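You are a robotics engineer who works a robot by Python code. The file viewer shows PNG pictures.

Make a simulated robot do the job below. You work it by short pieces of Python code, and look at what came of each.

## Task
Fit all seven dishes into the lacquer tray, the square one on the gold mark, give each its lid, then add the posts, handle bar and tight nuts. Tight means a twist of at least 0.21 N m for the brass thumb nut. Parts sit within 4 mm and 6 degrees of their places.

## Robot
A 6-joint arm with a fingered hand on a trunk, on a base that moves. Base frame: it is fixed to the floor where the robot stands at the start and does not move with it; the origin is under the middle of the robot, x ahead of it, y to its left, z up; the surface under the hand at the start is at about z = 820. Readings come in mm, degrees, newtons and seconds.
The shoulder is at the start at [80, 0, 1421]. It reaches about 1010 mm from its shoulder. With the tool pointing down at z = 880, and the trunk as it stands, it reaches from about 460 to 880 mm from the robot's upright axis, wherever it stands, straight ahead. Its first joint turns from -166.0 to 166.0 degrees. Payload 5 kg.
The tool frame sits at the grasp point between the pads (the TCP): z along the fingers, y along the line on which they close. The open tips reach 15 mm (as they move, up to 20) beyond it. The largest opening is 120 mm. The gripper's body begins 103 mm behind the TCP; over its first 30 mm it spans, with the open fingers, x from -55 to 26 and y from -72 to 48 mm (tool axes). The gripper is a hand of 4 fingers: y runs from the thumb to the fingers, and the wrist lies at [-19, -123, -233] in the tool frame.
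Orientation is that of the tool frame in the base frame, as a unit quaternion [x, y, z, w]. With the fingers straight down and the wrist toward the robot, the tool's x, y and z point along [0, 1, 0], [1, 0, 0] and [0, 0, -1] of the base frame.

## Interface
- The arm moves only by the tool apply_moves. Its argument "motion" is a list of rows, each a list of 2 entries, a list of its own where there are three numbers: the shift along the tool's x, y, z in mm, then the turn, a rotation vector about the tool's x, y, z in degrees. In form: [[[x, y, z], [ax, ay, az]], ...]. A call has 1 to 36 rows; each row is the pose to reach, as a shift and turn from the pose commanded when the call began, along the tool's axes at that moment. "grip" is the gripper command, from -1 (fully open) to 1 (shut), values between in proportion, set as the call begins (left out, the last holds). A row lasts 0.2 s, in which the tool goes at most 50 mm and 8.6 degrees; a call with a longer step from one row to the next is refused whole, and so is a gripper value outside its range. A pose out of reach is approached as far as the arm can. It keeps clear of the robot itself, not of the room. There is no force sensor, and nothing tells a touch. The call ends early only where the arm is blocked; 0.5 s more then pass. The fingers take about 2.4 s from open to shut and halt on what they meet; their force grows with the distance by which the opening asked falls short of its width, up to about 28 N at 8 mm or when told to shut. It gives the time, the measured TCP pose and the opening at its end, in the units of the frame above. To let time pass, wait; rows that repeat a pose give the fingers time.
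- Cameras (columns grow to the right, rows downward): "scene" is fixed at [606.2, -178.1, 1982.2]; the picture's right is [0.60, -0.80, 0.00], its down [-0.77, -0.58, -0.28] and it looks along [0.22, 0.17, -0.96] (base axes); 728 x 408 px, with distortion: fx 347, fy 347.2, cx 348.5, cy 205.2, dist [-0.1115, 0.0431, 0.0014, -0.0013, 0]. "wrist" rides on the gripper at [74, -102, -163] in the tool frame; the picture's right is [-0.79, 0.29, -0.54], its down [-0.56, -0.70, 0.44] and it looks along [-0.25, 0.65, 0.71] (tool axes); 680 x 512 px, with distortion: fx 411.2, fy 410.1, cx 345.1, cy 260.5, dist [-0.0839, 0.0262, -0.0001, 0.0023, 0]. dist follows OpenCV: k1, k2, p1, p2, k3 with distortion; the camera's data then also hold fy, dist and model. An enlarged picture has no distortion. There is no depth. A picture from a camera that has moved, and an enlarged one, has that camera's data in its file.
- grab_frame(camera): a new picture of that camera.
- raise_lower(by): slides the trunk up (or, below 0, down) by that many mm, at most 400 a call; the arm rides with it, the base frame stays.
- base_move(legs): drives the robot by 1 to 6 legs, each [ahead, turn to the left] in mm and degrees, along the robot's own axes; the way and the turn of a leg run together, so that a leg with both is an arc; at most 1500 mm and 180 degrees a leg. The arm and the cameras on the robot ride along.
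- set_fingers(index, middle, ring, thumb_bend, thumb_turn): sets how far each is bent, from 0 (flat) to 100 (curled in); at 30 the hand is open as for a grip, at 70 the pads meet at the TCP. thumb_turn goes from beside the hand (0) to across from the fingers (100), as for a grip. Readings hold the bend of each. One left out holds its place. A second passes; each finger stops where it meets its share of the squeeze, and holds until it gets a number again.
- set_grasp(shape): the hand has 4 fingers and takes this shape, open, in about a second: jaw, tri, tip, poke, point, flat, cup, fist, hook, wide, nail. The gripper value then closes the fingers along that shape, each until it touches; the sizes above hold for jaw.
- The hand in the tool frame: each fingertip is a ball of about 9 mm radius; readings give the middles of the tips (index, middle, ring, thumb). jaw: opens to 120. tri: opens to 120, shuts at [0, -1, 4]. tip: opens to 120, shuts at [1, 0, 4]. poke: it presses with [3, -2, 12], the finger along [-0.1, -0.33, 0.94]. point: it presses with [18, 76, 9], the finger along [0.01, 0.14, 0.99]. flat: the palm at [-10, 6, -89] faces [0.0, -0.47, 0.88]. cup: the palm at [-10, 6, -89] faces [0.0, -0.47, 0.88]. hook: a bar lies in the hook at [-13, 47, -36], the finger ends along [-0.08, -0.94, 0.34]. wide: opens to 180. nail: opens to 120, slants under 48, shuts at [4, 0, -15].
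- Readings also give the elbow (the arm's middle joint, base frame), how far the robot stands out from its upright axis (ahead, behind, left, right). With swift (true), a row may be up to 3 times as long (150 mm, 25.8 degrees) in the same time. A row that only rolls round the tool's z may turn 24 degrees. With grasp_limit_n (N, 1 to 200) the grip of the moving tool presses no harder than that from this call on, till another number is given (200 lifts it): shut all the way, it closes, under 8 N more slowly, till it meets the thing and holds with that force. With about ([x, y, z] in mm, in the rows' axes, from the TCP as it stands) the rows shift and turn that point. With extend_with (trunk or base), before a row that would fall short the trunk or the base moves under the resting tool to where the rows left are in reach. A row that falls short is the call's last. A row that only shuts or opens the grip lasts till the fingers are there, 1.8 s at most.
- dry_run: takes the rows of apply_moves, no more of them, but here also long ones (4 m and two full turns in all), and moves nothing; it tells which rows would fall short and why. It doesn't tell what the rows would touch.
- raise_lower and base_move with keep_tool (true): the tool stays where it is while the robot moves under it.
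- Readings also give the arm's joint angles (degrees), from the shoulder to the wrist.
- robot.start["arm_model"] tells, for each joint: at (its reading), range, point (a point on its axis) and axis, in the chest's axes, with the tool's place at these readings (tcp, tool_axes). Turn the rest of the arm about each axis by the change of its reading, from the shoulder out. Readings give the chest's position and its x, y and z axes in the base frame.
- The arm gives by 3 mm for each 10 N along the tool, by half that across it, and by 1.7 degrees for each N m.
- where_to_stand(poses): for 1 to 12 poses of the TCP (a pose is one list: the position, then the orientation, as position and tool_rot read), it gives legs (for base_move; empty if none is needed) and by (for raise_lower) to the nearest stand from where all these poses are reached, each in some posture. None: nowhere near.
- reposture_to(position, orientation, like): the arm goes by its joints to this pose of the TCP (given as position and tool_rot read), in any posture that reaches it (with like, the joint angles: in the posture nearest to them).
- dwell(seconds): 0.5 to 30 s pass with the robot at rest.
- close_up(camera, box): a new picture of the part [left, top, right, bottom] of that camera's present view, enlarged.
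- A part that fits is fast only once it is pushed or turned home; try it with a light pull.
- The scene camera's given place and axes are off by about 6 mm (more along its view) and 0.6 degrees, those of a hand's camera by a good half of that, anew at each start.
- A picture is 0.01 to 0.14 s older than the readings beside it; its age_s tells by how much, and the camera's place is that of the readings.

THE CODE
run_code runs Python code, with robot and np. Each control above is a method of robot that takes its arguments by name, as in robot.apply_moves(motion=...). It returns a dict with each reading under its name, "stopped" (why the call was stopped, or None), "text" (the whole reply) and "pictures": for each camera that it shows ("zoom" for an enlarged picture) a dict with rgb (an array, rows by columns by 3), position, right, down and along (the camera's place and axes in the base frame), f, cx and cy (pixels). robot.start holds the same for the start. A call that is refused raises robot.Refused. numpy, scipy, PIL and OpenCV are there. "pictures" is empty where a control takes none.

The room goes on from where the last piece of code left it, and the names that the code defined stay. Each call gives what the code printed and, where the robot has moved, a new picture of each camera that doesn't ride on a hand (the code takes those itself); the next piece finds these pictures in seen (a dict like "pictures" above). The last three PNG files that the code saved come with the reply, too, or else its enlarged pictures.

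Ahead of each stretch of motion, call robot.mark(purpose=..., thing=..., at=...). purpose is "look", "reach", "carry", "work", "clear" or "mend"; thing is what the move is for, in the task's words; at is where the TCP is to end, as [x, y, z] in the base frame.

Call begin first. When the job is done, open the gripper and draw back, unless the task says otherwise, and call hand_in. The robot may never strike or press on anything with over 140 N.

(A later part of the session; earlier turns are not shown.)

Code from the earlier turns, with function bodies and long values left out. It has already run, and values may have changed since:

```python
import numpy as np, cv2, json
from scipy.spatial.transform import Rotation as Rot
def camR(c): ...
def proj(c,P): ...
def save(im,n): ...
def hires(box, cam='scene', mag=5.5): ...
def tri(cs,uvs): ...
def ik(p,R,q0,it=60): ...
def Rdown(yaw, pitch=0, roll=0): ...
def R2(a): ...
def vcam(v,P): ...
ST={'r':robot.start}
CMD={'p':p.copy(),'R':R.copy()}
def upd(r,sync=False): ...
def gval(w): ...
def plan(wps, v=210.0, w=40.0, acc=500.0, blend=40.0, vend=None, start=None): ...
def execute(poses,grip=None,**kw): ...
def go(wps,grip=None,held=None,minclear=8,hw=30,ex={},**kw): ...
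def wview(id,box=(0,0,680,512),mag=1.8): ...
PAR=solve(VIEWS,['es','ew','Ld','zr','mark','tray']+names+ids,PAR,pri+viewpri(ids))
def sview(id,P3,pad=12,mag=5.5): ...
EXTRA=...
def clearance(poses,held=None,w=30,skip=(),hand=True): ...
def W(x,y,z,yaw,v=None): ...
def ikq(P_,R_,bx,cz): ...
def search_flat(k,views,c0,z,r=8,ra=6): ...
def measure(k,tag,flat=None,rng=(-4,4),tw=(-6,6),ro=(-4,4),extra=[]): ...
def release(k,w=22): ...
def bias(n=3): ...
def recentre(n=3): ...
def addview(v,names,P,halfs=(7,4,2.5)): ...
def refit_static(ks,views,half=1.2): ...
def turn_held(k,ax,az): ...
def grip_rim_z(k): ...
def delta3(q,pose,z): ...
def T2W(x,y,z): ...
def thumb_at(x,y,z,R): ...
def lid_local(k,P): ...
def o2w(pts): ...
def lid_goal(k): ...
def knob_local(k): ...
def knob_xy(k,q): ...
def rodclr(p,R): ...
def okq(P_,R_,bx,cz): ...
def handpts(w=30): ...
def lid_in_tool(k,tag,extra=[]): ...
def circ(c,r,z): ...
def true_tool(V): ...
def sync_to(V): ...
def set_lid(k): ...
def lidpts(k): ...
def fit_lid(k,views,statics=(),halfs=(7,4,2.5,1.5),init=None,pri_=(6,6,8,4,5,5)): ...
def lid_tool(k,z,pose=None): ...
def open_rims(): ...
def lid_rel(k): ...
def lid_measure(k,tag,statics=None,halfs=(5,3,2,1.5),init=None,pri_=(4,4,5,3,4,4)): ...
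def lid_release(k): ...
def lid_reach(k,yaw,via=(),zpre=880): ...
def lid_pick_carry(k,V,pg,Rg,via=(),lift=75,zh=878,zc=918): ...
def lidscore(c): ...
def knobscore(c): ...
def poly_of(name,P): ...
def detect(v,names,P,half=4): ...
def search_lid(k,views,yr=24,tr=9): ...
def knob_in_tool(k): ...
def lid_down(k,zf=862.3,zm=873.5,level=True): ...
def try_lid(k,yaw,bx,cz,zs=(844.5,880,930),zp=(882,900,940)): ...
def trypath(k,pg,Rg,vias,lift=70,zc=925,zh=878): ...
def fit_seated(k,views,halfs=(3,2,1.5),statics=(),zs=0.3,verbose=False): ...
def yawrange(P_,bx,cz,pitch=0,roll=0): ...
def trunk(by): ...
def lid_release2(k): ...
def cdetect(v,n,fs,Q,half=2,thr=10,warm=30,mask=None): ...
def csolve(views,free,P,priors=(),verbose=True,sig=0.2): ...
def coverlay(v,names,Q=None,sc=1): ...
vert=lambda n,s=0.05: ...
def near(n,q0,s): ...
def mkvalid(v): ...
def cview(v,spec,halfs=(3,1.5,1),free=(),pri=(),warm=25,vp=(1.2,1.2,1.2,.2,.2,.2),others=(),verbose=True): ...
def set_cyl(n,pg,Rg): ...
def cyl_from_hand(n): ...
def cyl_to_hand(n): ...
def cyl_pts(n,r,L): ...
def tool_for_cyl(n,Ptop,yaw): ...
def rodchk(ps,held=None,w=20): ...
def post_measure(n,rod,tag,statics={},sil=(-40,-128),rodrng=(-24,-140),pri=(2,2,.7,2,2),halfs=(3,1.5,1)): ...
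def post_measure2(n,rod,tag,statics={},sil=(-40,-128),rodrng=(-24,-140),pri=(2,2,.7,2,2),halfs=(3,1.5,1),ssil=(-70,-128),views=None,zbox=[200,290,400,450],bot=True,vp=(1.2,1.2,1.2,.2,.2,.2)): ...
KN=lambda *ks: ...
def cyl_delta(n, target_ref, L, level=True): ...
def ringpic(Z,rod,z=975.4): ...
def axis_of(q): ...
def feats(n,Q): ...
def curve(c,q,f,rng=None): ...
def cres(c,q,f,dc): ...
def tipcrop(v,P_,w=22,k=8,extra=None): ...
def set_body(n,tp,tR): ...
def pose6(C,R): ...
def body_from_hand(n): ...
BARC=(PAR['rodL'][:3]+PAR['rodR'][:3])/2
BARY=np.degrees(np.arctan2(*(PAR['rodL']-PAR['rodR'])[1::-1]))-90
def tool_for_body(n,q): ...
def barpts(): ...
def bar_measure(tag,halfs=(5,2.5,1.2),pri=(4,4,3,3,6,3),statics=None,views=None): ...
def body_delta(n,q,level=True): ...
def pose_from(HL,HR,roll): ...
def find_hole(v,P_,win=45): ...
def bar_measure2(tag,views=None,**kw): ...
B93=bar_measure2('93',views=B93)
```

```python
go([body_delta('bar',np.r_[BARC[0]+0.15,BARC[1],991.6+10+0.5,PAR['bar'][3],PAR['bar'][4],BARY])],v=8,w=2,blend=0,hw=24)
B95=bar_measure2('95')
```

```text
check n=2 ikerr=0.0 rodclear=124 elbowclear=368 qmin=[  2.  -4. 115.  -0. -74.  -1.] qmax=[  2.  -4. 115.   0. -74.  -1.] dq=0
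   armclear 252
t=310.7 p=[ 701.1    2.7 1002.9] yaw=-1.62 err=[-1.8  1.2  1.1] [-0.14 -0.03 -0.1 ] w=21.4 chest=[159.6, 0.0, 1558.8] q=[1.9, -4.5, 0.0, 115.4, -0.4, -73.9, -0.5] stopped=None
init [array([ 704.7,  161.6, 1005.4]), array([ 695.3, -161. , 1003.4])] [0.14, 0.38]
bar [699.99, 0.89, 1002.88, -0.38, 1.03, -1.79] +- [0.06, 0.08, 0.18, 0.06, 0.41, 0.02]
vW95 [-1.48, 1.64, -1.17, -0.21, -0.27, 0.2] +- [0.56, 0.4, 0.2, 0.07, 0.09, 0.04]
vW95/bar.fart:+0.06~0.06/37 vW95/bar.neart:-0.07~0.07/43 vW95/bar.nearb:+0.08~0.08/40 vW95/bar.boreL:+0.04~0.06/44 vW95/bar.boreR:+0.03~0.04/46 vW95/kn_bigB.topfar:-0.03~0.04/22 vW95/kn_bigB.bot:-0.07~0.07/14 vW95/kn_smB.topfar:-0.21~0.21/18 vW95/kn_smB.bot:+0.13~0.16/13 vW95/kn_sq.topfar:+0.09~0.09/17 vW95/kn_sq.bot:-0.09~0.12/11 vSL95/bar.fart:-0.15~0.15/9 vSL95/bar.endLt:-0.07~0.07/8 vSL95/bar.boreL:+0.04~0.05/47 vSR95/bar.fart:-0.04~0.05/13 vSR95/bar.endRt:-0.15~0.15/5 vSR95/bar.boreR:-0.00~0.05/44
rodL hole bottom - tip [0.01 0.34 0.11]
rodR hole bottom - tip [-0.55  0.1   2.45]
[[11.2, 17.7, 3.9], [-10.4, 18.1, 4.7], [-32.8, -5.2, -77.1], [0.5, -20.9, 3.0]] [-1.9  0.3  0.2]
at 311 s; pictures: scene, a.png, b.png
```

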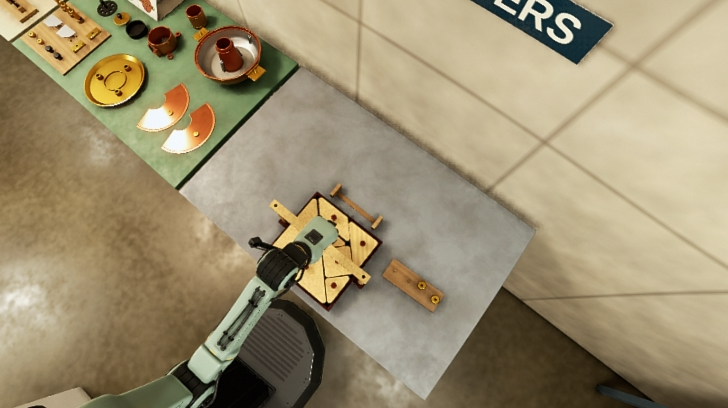

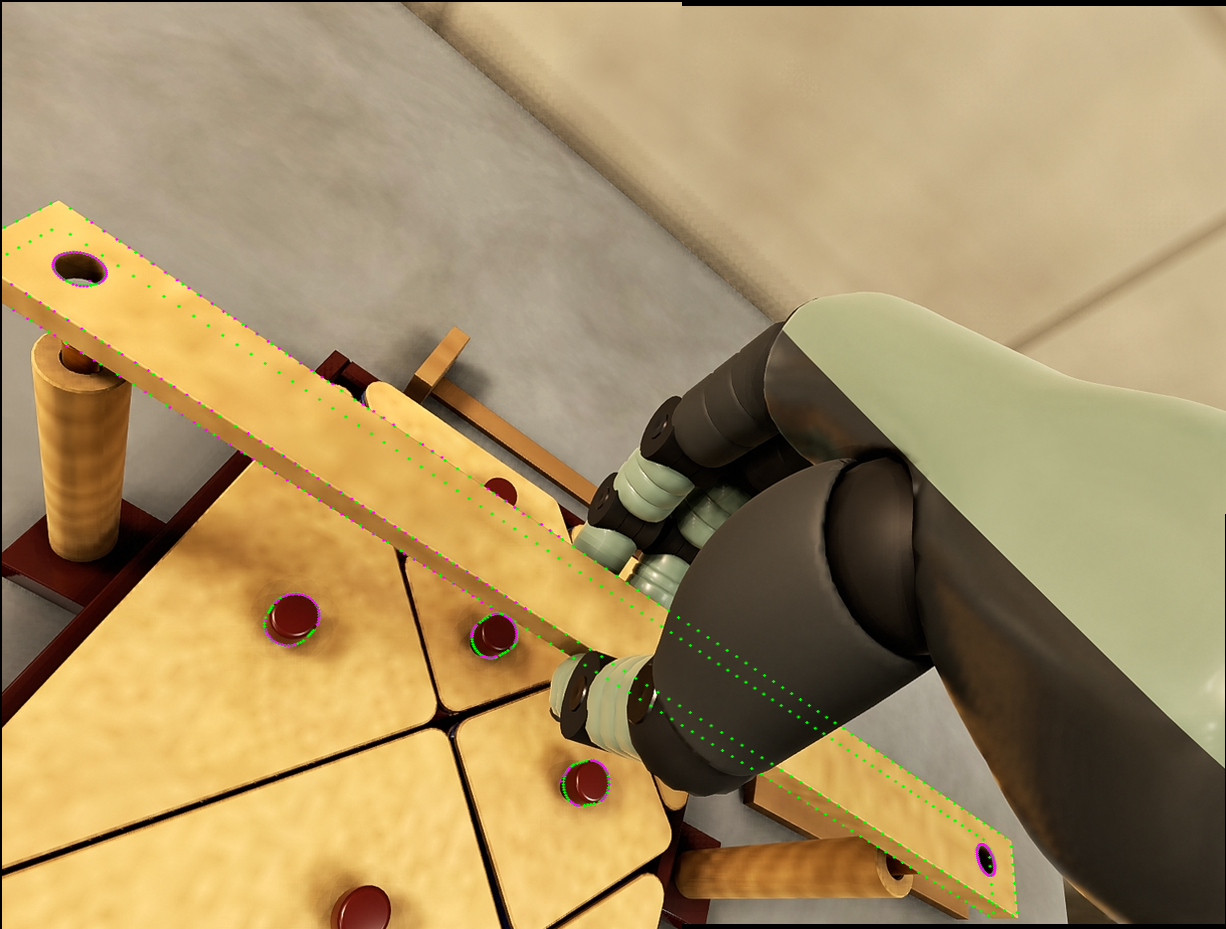

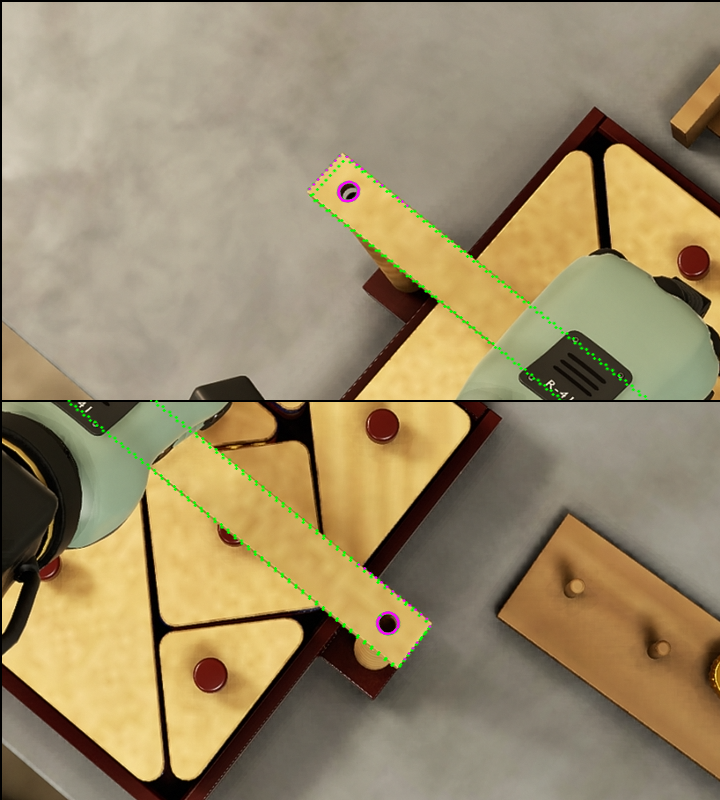

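```python
go([(CMD['p']+[0.1,0,-5],CMD['R'])],v=10,blend=0,hw=24)
B96=bar_measure2('96')
```

```text
check n=3 ikerr=0.0 rodclear=122 elbowclear=368 qmin=[  2.  -4. 114.  -0. -73.  -1.] qmax=[  2.  -4. 115.  -0. -73.  -1.] dq=0
   armclear 248
t=311.5 p=[701.2   3.8 997.8] yaw=-1.62 err=[-1.8  2.3  1. ] [-0.14 -0.03 -0.1 ] w=21.4 chest=[159.6, 0.0, 1558.8] q=[1.9, -4.6, 0.0, 114.7, -0.4, -73.0, -0.5] stopped=None
init [array([705.7, 162.5, 998.1]), array([ 694.7, -160.9, 1000.2])] [0.33, 0.1]
bar [700.31, 1.18, 998.01, -0.41, 0.92, -1.93] +- [0.05, 0.07, 0.18, 0.05, 0.41, 0.02]
vW96 [-2.46, 0.67, -0.08, -0.22, -0.32, 0.02] +- [0.56, 0.41, 0.2, 0.08, 0.09, 0.04]
vW96/bar.fart:+0.09~0.09/35 vW96/bar.neart:-0.07~0.07/44 vW96/bar.nearb:+0.10~0.10/40 vW96/bar.boreL:+0.05~0.06/46 vW96/bar.boreR:+0.01~0.02/46 vW96/kn_bigB.topfar:-0.06~0.06/22 vW96/kn_bigB.bot:-0.01~0.03/16 vW96/kn_smB.topfar:-0.30~0.30/9 vW96/kn_smB.bot:+0.21~0.21/10 vW96/kn_sq.topfar:+0.05~0.05/19 vW96/kn_sq.bot:-0.08~0.13/11 vSL96/bar.fart:-0.17~0.17/11 vSL96/bar.endLt:-0.08~0.08/8 vSL96/bar.boreL:+0.02~0.03/46 vSR96/bar.fart:-0.02~0.04/11 vSR96/bar.endRt:-0.12~0.12/8 vSR96/bar.boreR:-0.05~0.05/45
rodL hole bottom - tip [ 0.74  0.61 -4.83]
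rodR hole bottom - tip [-0.61  0.4  -2.35]
[[11.2, 17.7, 3.9], [-10.4, 18.1, 4.7], [-32.8, -5.2, -77.1], [0.5, -20.9, 3.0]] [-3.7 -0.6 -0.9]
at 311 s; pictures: scene, a.png, b.png
```

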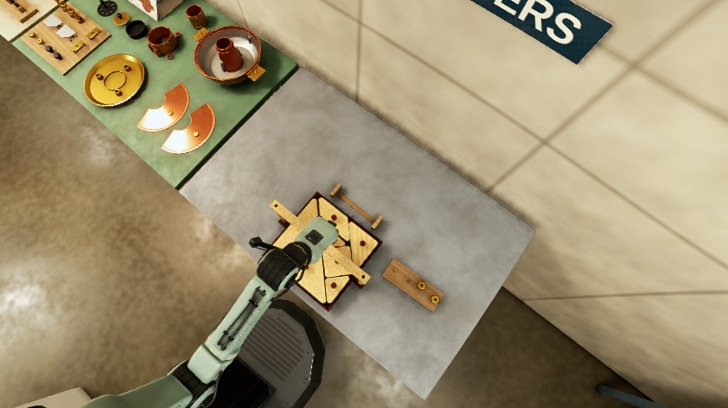

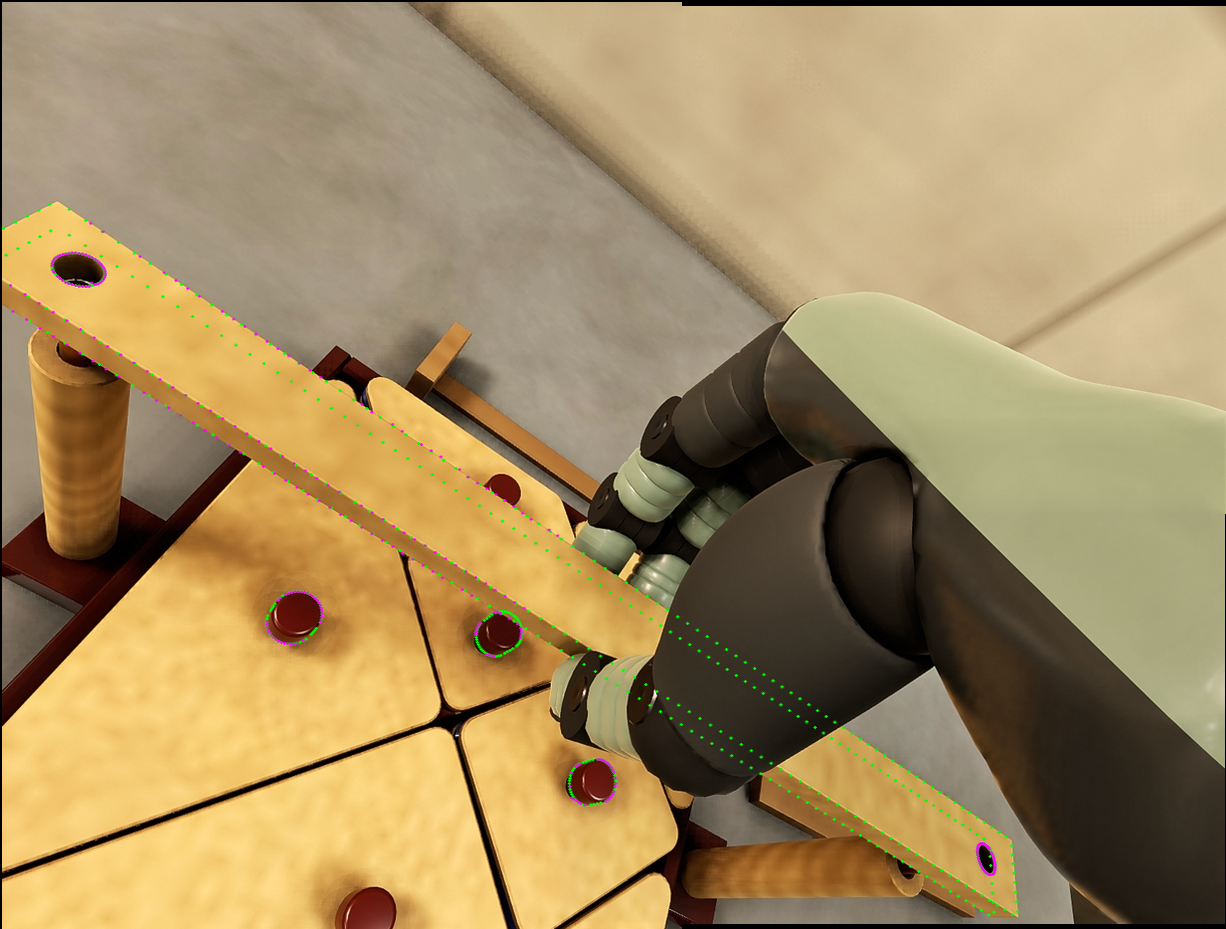

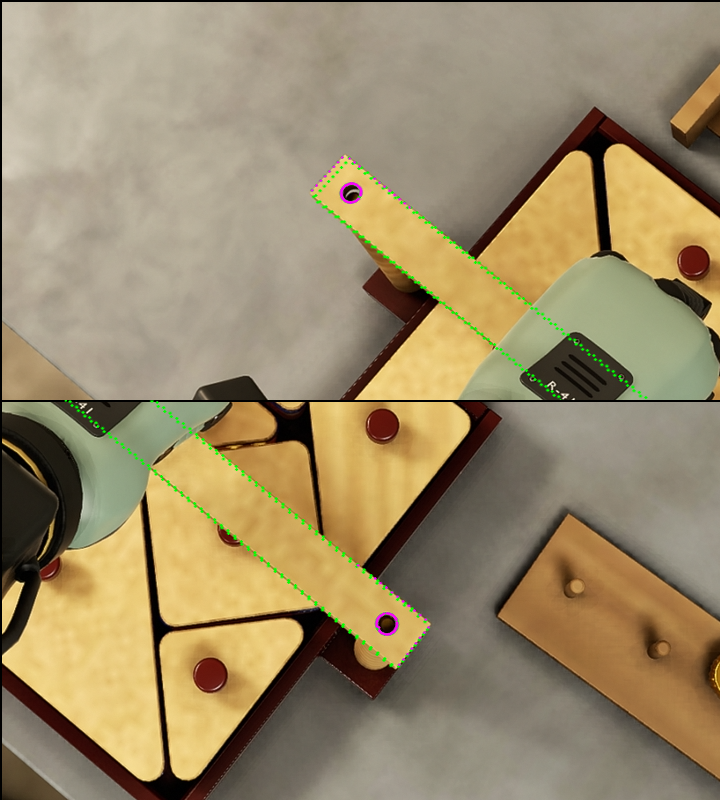

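```python
go([(CMD['p']+[0,-0.4,-8],Rot.from_euler('z',0.2,degrees=True).as_matrix()@CMD['R'])],v=12,blend=0,hw=24)
B97=bar_measure2('97')
```

```text
check n=4 ikerr=0.0 rodclear=119 elbowclear=369 qmin=[  2.  -5. 113.  -0. -73.  -1.] qmax=[  2.  -4. 114.   0. -72.  -1.] dq=0
   armclear 241
t=312.5 p=[701.    1.1 988.8] yaw=-1.46 err=[-2. -0.  0.] [-0.22  0.05 -0.13] w=20.9 chest=[159.7, 0.0, 1558.8] q=[2.0, -4.9, 0.0, 113.5, -0.3, -71.5, -0.6] stopped=None
init [array([705.1, 160.8, 989.9]), array([ 694.5, -161.1,  994.1])] [0.19, 0.33]
bar [699.89, 0.86, 989.71, -1.24, 0.8, -1.98] +- [0.05, 0.07, 0.2, 0.06, 0.41, 0.02]
vW97 [-1.59, 1.09, 0.24, -0.06, -0.2, 0.07] +- [0.58, 0.43, 0.21, 0.08, 0.1, 0.05]
vW97/bar.fart:+0.04~0.06/41 vW97/bar.neart:-0.04~0.04/42 vW97/bar.nearb:+0.07~0.07/40 vW97/bar.boreL:+0.28~0.32/35 vW97/bar.boreR:+0.04~0.04/40 vW97/kn_bigB.topfar:-0.04~0.04/23 vW97/kn_bigB.bot:+0.00~0.03/17 vW97/kn_smB.topfar:+0.09~0.34/7 vW97/kn_smB.bot:+0.25~0.25/11 vW97/kn_sq.topfar:+0.05~0.06/22 vW97/kn_sq.bot:-0.05~0.05/10 vSL97/bar.fart:-0.09~0.09/11 vSL97/bar.endLt:-0.57~0.57/1 vSL97/bar.boreL:+0.08~0.08/35 vSR97/bar.fart:-0.01~0.03/12 vSR97/bar.endRt:+0.03~0.03/8 vSR97/bar.boreR:-0.00~0.05/44
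rodL hole bottom - tip [  0.46   0.11 -15.48]
rodR hole bottom - tip [-1.13 -0.02 -8.3 ]
[[11.2, 17.7, 3.9], [-11.4, 18.5, 5.2], [-32.8, -5.2, -77.1], [0.5, -20.9, 3.0]] [-0.4 -0.4 -1.9]
at 313 s; pictures: scene, a.png, b.png
```

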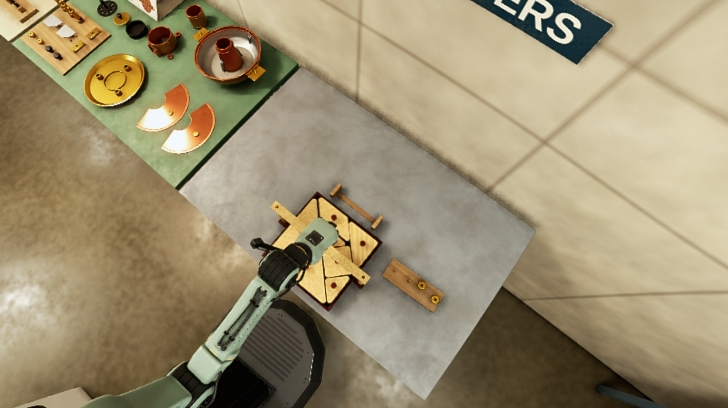

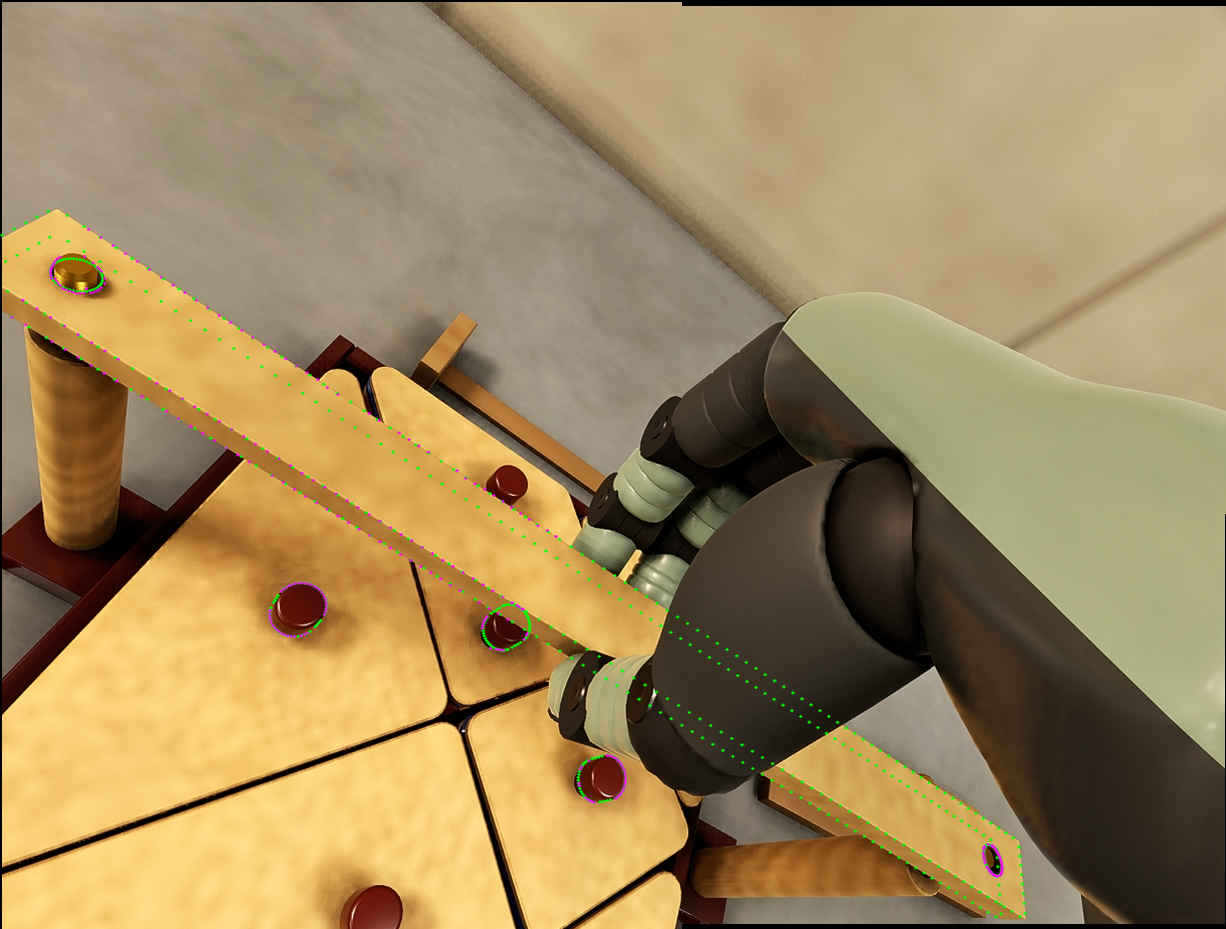

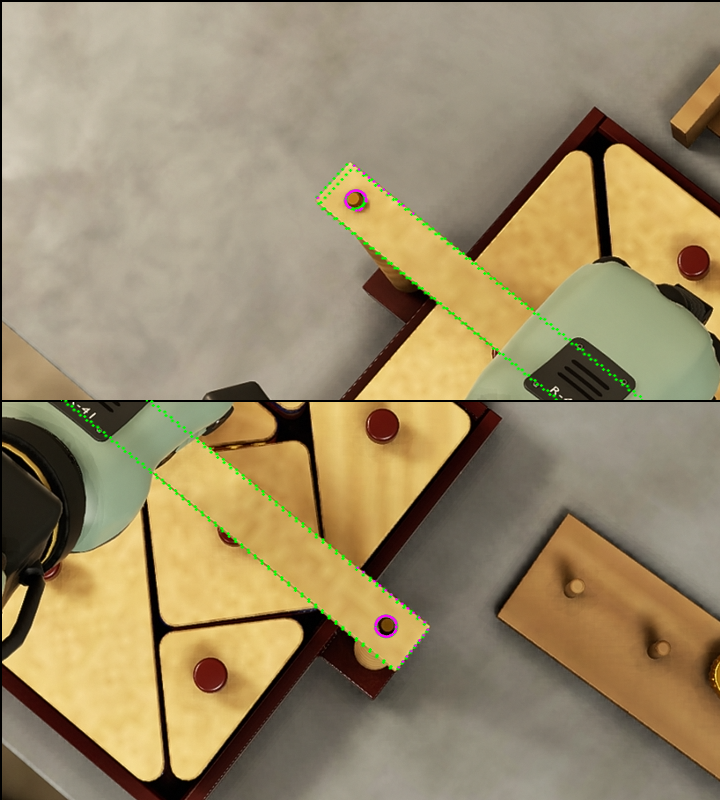

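```python
Rn=Rot.from_euler('z',0.4,degrees=True).as_matrix()@Rot.from_euler('x',0.6,degrees=True).as_matrix()@CMD['R']
go([(CMD['p']+[0.3,0,-3],Rn),(CMD['p']+[0.3,0,-14],Rn)],v=14,w=3,blend=0,hw=24)
B98=bar_measure2('98')
```

```text
check n=6 ikerr=0.0 rodclear=115 elbowclear=370 qmin=[  3.  -5. 111.   1. -71.  -2.] qmax=[  3.  -5. 113.   1. -69.  -2.] dq=0
   armclear 229
t=313.9 p=[701.9   2.  979.1] yaw=-0.81 err=[-1.4  0.9  4.3] [-0.02 -0.28  0.12] w=21.5 chest=[157.6, 0.3, 1559.4] q=[2.7, -5.2, 0.0, 111.9, 1.1, -69.4, -1.7] stopped=None
no init 439.98468625653516
bar [699.87, 1.01, 980.1, -1.74, -0.05, -1.95] +- [0.06, 0.08, 0.2, 0.06, 0.42, 0.02]
vW98 [-1.32, 0.11, 0.26, -0.2, -0.26, 0.07] +- [0.61, 0.45, 0.21, 0.09, 0.1, 0.05]
vW98/bar.fart:+0.06~0.08/40 vW98/bar.neart:-0.04~0.04/45 vW98/bar.nearb:+0.09~0.09/39 vW98/bar.boreL:+0.03~0.18/31 vW98/bar.boreR:+0.11~0.12/32 vW98/kn_bigB.topfar:-0.06~0.06/23 vW98/kn_bigB.bot:-0.01~0.03/18 vW98/kn_smB.bot:+0.21~0.22/11 vW98/kn_sq.topfar:+0.01~0.02/18 vW98/kn_sq.bot:-0.05~0.05/15 vSL98/bar.fart:-0.15~0.15/10 vSL98/bar.endLt:-0.22~0.22/7 vSL98/bar.boreL:+0.24~0.26/28 vSR98/bar.fart:+0.01~0.05/10 vSR98/bar.endRt:-0.02~0.02/8 vSR98/bar.boreR:+0.22~0.22/40
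rodL hole bottom - tip [  0.52   0.14 -26.42]
rodR hole bottom - tip [ -0.93   0.08 -16.57]
[[11.2, 17.7, 3.9], [-10.9, 17.2, 4.5], [-32.8, -5.2, -77.1], [0.5, -20.9, 3.0]] [-1.5 -2.6 -1.2]
at 314 s; pictures: scene, a.png, b.png
```

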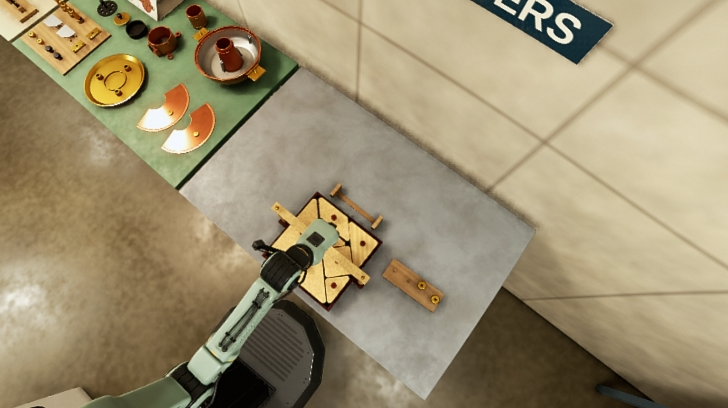

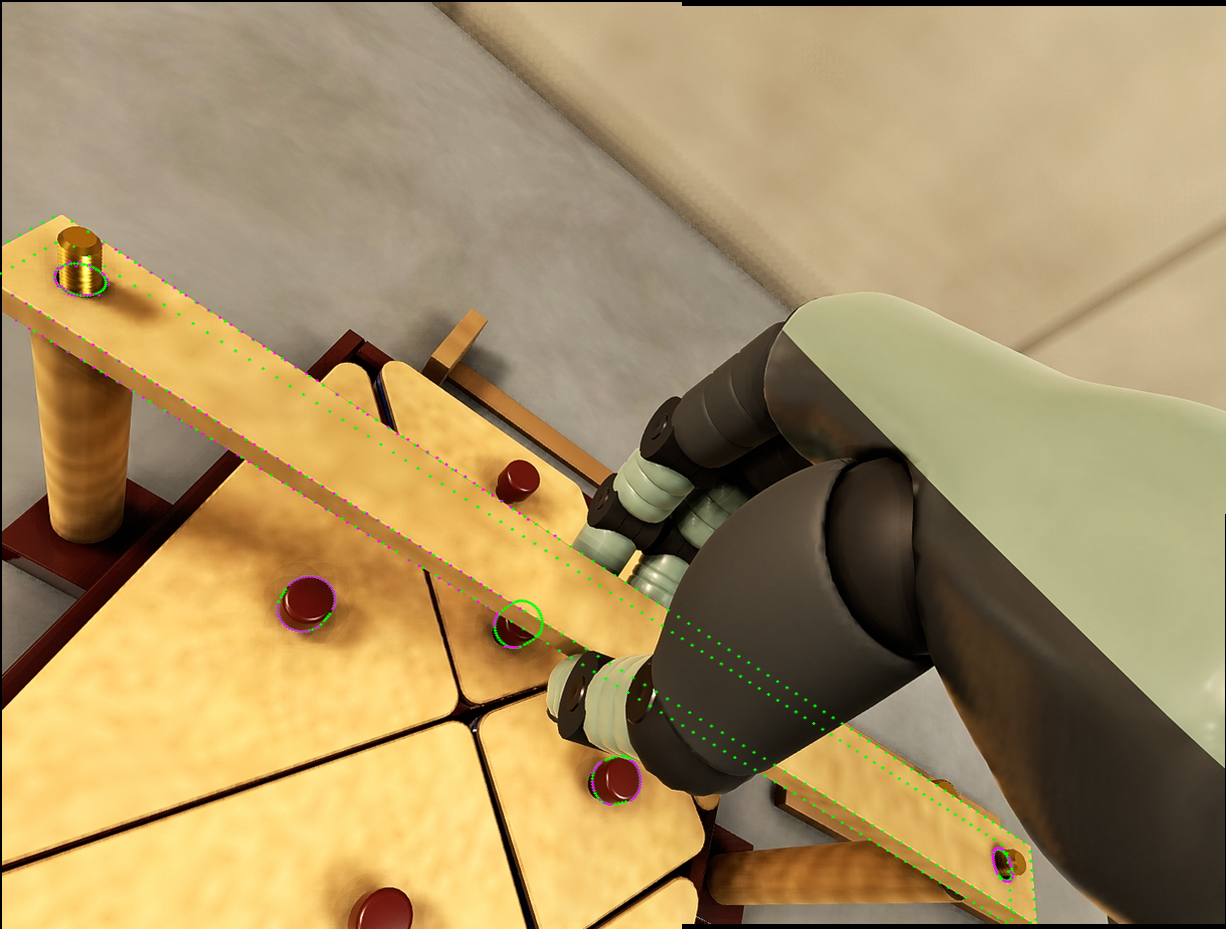

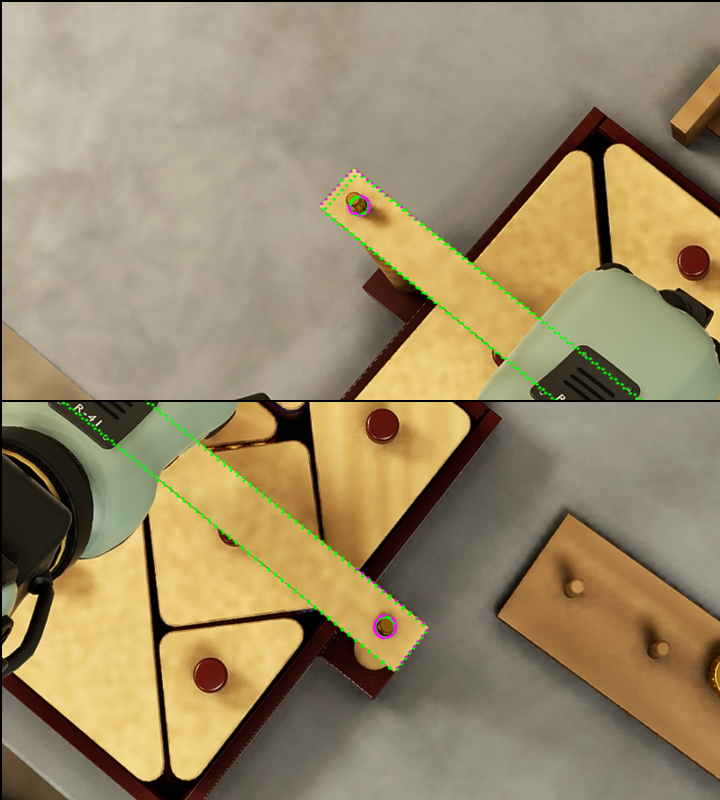

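```python
Rn=Rot.from_euler('z',0.4,degrees=True).as_matrix()@CMD['R']
execute([(CMD['p']+[0.4,0,2.0],Rn),(CMD['p']+[0.8,0,3.0],Rn)])
B99=bar_measure('99',halfs=(5,3,1.5,1),statics=KN('bigB','sq'))
```

```text
t=314.6 p=[702.    2.2 978.1] yaw=-0.49 err=[-2.1  1.1  0.3] [-0.02 -0.28  0.04] w=21.1 chest=[159.2, -0.5, 1559.4] q=[2.9, -5.2, 0.0, 111.7, 1.6, -69.2, -2.5] stopped=None
bar [700.53, 0.57, 977.85, -1.0, -0.41, -1.69] +- [0.06, 0.09, 0.18, 0.07, 0.43, 0.02]
vW99 [-2.7, 0.25, 0.35, -0.36, -0.25, -0.02] +- [0.59, 0.46, 0.2, 0.09, 0.1, 0.05]
vW99/bar.fart:+0.07~0.10/42 vW99/bar.neart:-0.06~0.06/42 vW99/bar.nearb:+0.11~0.11/39 vW99/bar.boreL:+0.03~0.12/36 vW99/bar.boreR:+0.10~0.11/35 vW99/kn_bigB.topfar:-0.06~0.07/20 vW99/kn_bigB.bot:+0.04~0.04/16 vW99/kn_sq.topfar:+0.00~0.04/22 vW99/kn_sq.bot:-0.03~0.04/12 vSL99/bar.fart:-0.12~0.12/10 vSL99/bar.endLt:+0.02~0.02/8 vSL99/bar.boreL:+0.29~0.29/29 vSR99/bar.fart:+0.00~0.01/11 vSR99/bar.endRt:-0.22~0.22/5 vSR99/bar.boreR:+0.12~0.16/39
rodL hole bottom - tip [  0.52  -0.1  -26.55]
rodR hole bottom - tip [  0.51  -0.31 -20.94]
[[11.2, 17.7, 3.9], [-11.2, 18.1, 3.9], [-32.8, -5.2, -77.1], [0.5, -20.9, 3.0]] [-3.5 -2.1 -0.8]
at 315 s; pictures: scene, a.png, b.png
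```

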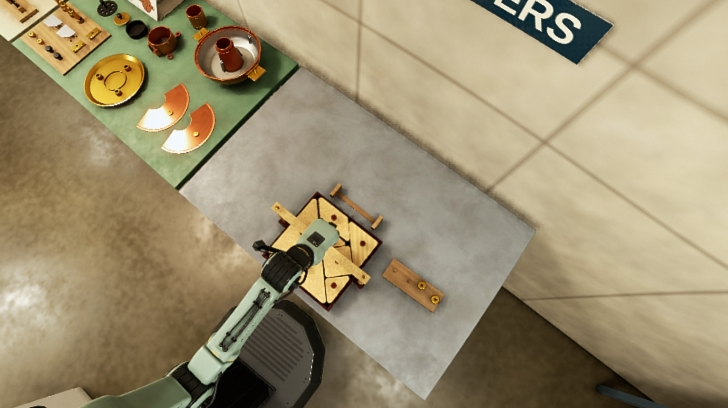

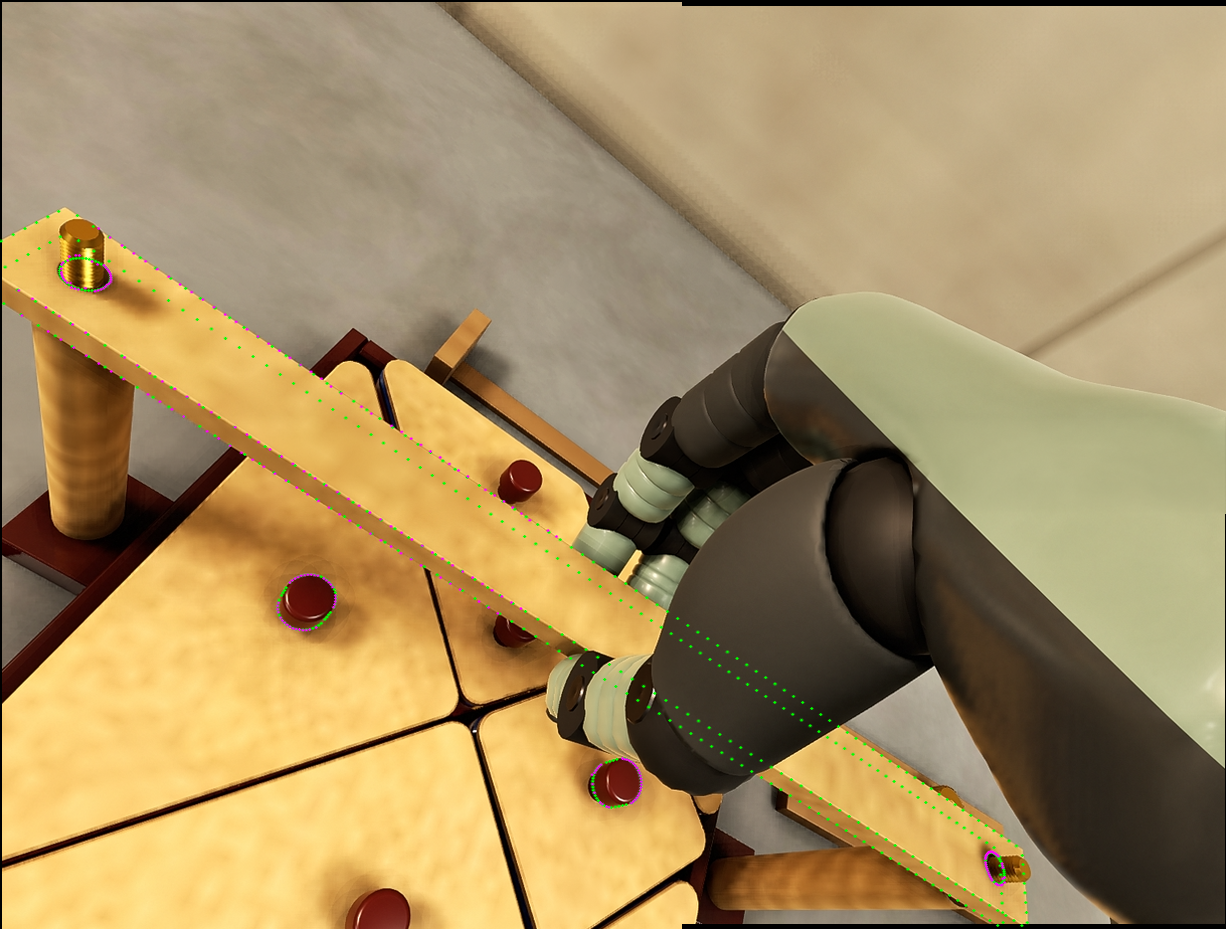

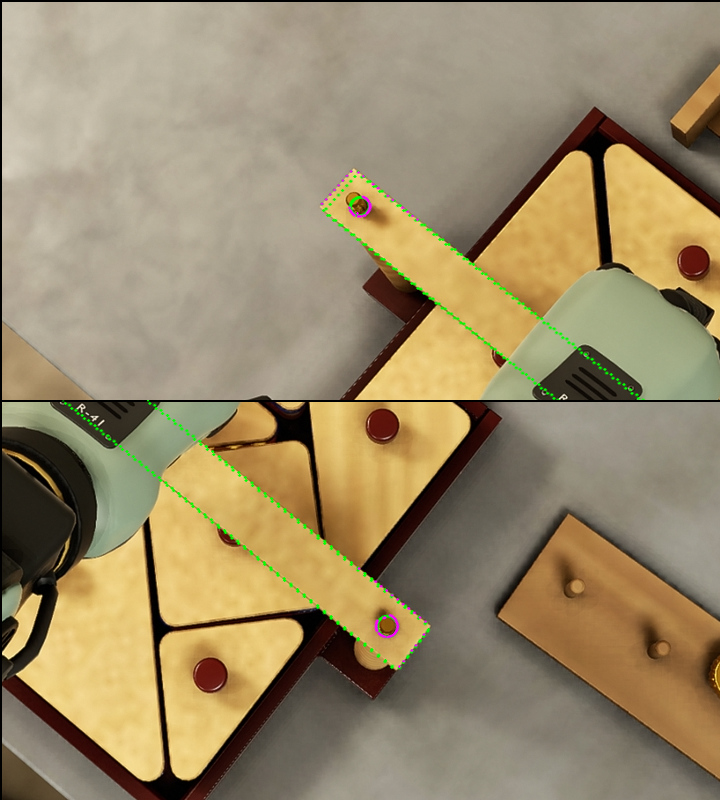

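```python
robot.mark(purpose='work',thing='handle bar',at=[float(v) for v in CMD['p']+[0,0,-4]])
Rn=Rot.from_euler('x',0.6,degrees=True).as_matrix()@CMD['R']
execute([(CMD['p']+[-0.1,0,-2.0],Rn),(CMD['p']+[-0.2,0,-3.8],Rn)])
B100=bar_measure('100',halfs=(5,3,1.5,1),statics=KN('bigB','sq'))
```

```text
t=315.3 p=[702.5   2.6 974.4] yaw=-0.40 err=[-1.4  1.5  0.4] [-0.13  0.04  0.12] w=21.1 chest=[159.9, -1.3, 1559.7] q=[3.2, -5.1, 0.0, 111.2, 2.1, -69.2, -2.7] stopped=None
bar [700.64, 0.31, 975.14, -0.01, 0.07, -1.63] +- [0.06, 0.13, 0.2, 0.09, 0.44, 0.02]
vW100 [-1.05, 0.97, -0.66, -0.15, -0.23, -0.05] +- [0.61, 0.47, 0.2, 0.09, 0.11, 0.05]
vW100/bar.fart:+0.04~0.09/37 vW100/bar.neart:-0.05~0.05/43 vW100/bar.nearb:+0.08~0.08/41 vW100/bar.boreL:-0.00~0.10/36 vW100/bar.boreR:+0.14~0.19/23 vW100/kn_bigB.topfar:-0.05~0.05/17 vW100/kn_bigB.bot:-0.02~0.04/18 vW100/kn_sq.topfar:+0.01~0.02/16 vW100/kn_sq.bot:-0.05~0.05/14 vSL100/bar.fart:-0.07~0.07/13 vSL100/bar.endLt:+0.12~0.12/8 vSL100/bar.boreL:+0.21~0.21/27 vSR100/bar.fart:+0.01~0.03/11 vSR100/bar.endRt:-0.66~0.66/2 vSR100/bar.boreR:+0.03~0.27/34
rodL hole bottom - tip [  0.38  -0.16 -26.48]
rodR hole bottom - tip [  0.72  -0.42 -26.44]
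[[11.2, 17.7, 3.9], [-11.2, 18.1, 3.9], [-32.8, -5.2, -77.1], [0.5, -20.9, 3.0]] [-2.4 -1.1 -0.7]
at 315 s; pictures: scene, a.png, b.png
```

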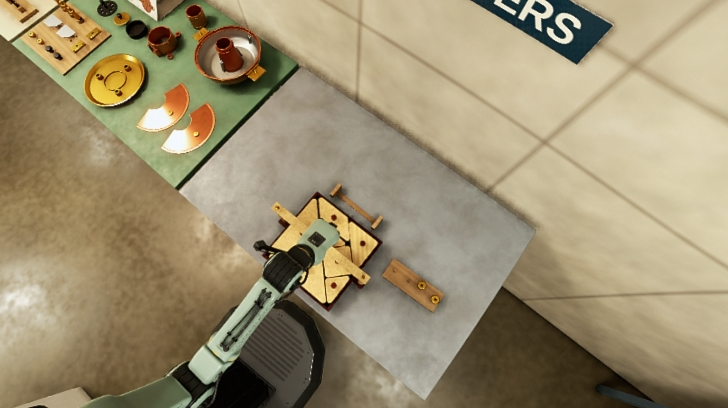

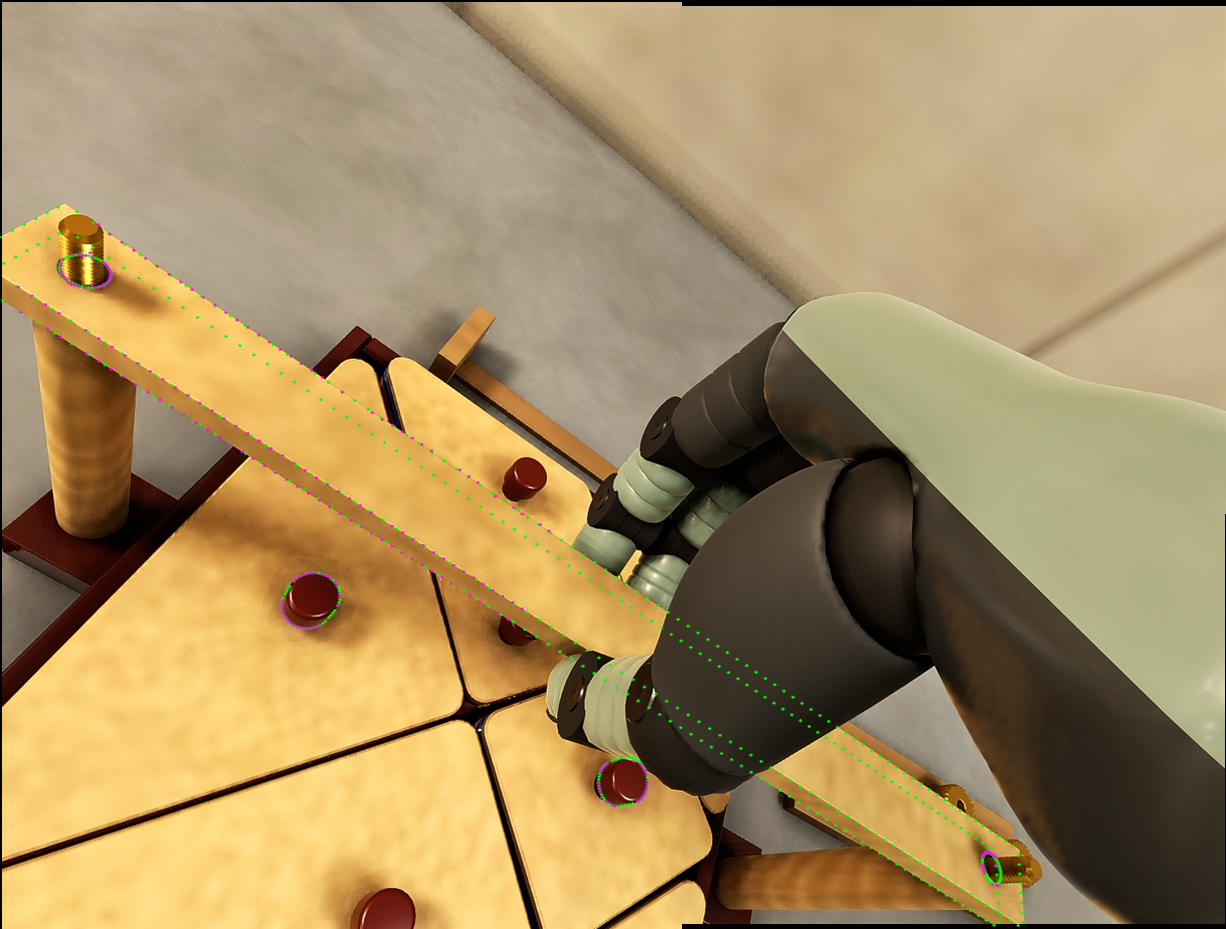

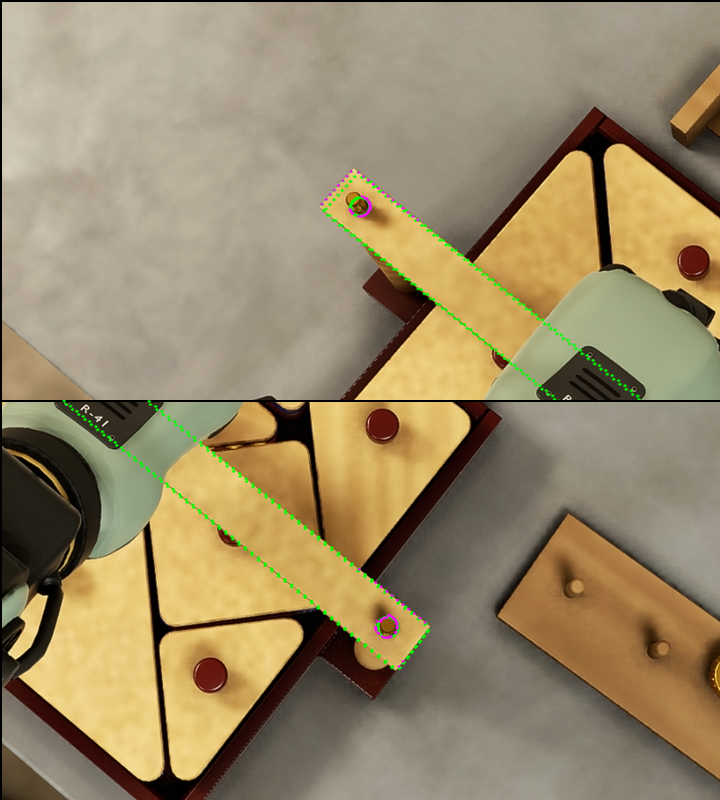

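```python
PAR['barF']=PAR['bar'].copy()
C,R=axis_of(PAR['bar']); EXTRA.append(((C+np.array([[-13,-178,0],[13,-178,0],[13,178,0],[-13,178,0]])@R.T)[:,:2],975.2,'bar'))
EXTRA[:]=[e for e in EXTRA if e[2]!='board']; EXTRA.append((np.array([[752.,-403],[821,-402],[819,-204],[750,-205]]),826,'board'))
for n in ('nut1','nut2'): EXTRA.append((circ(PAR[n],14,0)[::2,:2],843,n))
for n in ('post1','post2'): pass
EXTRA.append((circ([785.3,-228.6],4.5,0)[::3,:2],852,'peg1')); EXTRA.append((circ([785.7,-283.7],4.5,0)[::3,:2],852,'peg2'))
def sweep(P_,y0,y1,step=10):
    q,e=ikq(P_,Rdown((y0+y1)/2),160,1559); out={}
    for seq in (np.arange((y0+y1)/2,y1+1,step),np.arange((y0+y1)/2,y0-1,-step)):
        qq=q
        for y in seq: qq,e=ik(np.array(P_)-[160,0,1559],Rdown(y),qq); out[y]=(qq.round(),round(e,1))
    for y in sorted(out): print(y,*out[y])
print('L'); sweep([704.9,162.6,1008],-90,130,20)
print('R'); sweep([695.3,-161.4,1008],-130,90,20)
for n in ('nut1','nut2'):
    for y in (-50,-30,-15,0):
        Rg=Rdown(y); pg=np.r_[PAR[n][:2],842.4]; print(n,y,ikq(pg,Rg,160,1559)[0].round(),{k_:v[0] for k_,v in clearance([(pg,Rg)],w=42).items() if v[0]<20})
```

```text
L
-80.0 [ -33.   19.   86.  -38. -115.   99.] 9.5
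-60.0 [ -34.   13.   95.  -39. -107.   82.] 0.0
-40.0 [-32.   8. 103. -35. -96.  64.] 0.0
-20.0 [-29.   3. 108. -27. -85.  45.] 0.0
0.0 [-23.   0. 111. -14. -77.  22.] 0.0
20.0 [-16.   0. 111.   2. -75.  -4.] 0.0
40.0 [-10.   3. 108.  18. -79. -28.] 0.0
60.0 [ -6.   7. 103.  29. -87. -49.] 0.0
80.0 [ -5.  13.  95.  36. -96. -67.] 0.0
100.0 [  -5.   19.   86.   38. -105.  -84.] 0.0
120.0 [  -7.   25.   77.   37. -114. -101.] 0.0
R
-120.0 [   5.   18.   88.  -38. -115.  100.] 18.1
-100.0 [   5.   12.   96.  -39. -108.   83.] 0.0
-80.0 [  6.   7. 104. -36. -97.  65.] 0.0
-60.0 [ 10.   2. 109. -28. -86.  46.] 0.0
-40.0 [ 16.  -1. 113. -15. -78.  23.] 0.0
-20.0 [ 22.  -1. 113.   2. -75.  -2.] 0.0
0.0 [ 29.   1. 110.  17. -78. -27.] 0.0
20.0 [ 33.   6. 105.  29. -86. -48.] 0.0
40.0 [ 34.  11.  97.  36. -96. -66.] 0.0
60.0 [  34.   17.   89.   39. -105.  -83.] 0.0
80.0 [  32.   23.   80.   38. -114. -100.] 0.0
nut1 -50 [ 28.  25.  48. -21. -41.  34.] {'board': 0.9, 'nut1': 5.4, 'nut2': 10.8, 'peg2': 2.6}
nut1 -30 [ 32.  25.  48.   2. -37.  -4.] {'board': 0.9, 'nut1': 4.5, 'peg2': 13.4}
nut1 -15 [ 36.  28.  44.  20. -39. -33.] {'board': 1.4, 'nut1': 5.5}
nut1 0 [ 38.  33.  34.  34. -42. -59.] {'board': 1.4, 'nut1': 4.5}
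nut2 -50 [ 34.  30.  40. -17. -35.  27.] {'board': 0.9, 'nut2': 5.4}
nut2 -30 [ 38.  31.  38.   9. -33. -14.] {'board': 0.9, 'nut2': 4.5}
nut2 -15 [ 41.  36.  29.  28. -34. -45.] {'board': 0.9, 'nut2': 5.5}
nut2 0 [ 43.  43.  17.  39. -38. -70.] {'board': 0.9, 'nut2': 4.5}
at 315 s; pictures: none, as the robot has not moved
```

```python
robot.mark(purpose='clear',thing='handle bar',at=[float(v) for v in CMD['p']+[0,0,40]])
r=robot.apply_moves(motion=[[[0,0,0],[0,0,0]]],grip=gval(42)); upd(r); print(r['fingertips'])
NOFF=np.array([0,1.3,0]); Rg=Rdown(-15); pg=np.r_[PAR['nut1'][:2],842.4]-Rg@NOFF
robot.mark(purpose='reach',thing='brass thumb nut',at=[float(v) for v in pg])
wps=[(CMD['p']+[0,0,45],CMD['R'],110),W(790,-170,1025,-8),(np.r_[pg[:2],915],Rg),(np.r_[pg[:2],875],Rg,90)]
ps=plan(wps,blend=12); print(clearance(ps[2:],w=42),rodchk(ps,w=42))
go(wps,blend=12,hw=42)
V101=mkvalid(wview('vW101')); Z101=mkvalid(dict(id='vW101',kind='wrist',c=hires([260,300,370,400],cam='wrist',mag=6),r=ST['r']))
save(coverlay(V101,['nut1','nut2']),'a.png'); save(coverlay(Z101,['nut1']),'b.png')
S101=mkvalid(sview('vS101',np.array([[*PAR['rodL'][:2],1000],[*PAR['rodR'][:2],1000],[560,-140,830],[560,140,830],[840,-140,830],[840,140,830]]),pad=8)); save(S101['c']['rgb'],'c.png')
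```

```text
t=316.8 p=[702.7   1.4 973.7] yaw=-0.40 err=[-1.2  0.3 -0.3] [-0.13  0.04  0.12] w=43.7 chest=[159.6, -1.3, 1559.7] q=[3.2, -5.1, 0.0, 111.0, 2.0, -69.0, -2.7] stopped=None
[[11.6, 30.1, 4.8], [-11.1, 30.3, 3.3], [-32.8, -6.7, -65.2], [0.5, -31.9, 3.1]]
{'bar': (29.7, 0), 'nut1': (21.3, 12), 'peg2': (27.2, 12), 'board': (33.6, 12), 'nut2': (37.6, 12)} [[np.float64(139.0), np.float64(50.5)]]
check n=15 ikerr=0.0 rodclear=50 elbowclear=326 qmin=[  3.  -5.  55.   2. -77. -29.] qmax=[ 36.  25. 116.  17. -46.  -2.] dq=8
   armclear 131
t=320.3 p=[ 798.9 -324.9  878. ] yaw=-14.95 err=[0.8 0.1 3. ] [-0.18 -0.14  0.05] w=44.1 chest=[159.8, -1.6, 1559.8] q=[35.8, 24.7, 0.0, 55.5, 17.2, -46.2, -29.0] stopped=None
at 320 s; pictures: scene, a.png, b.png, c.png
```

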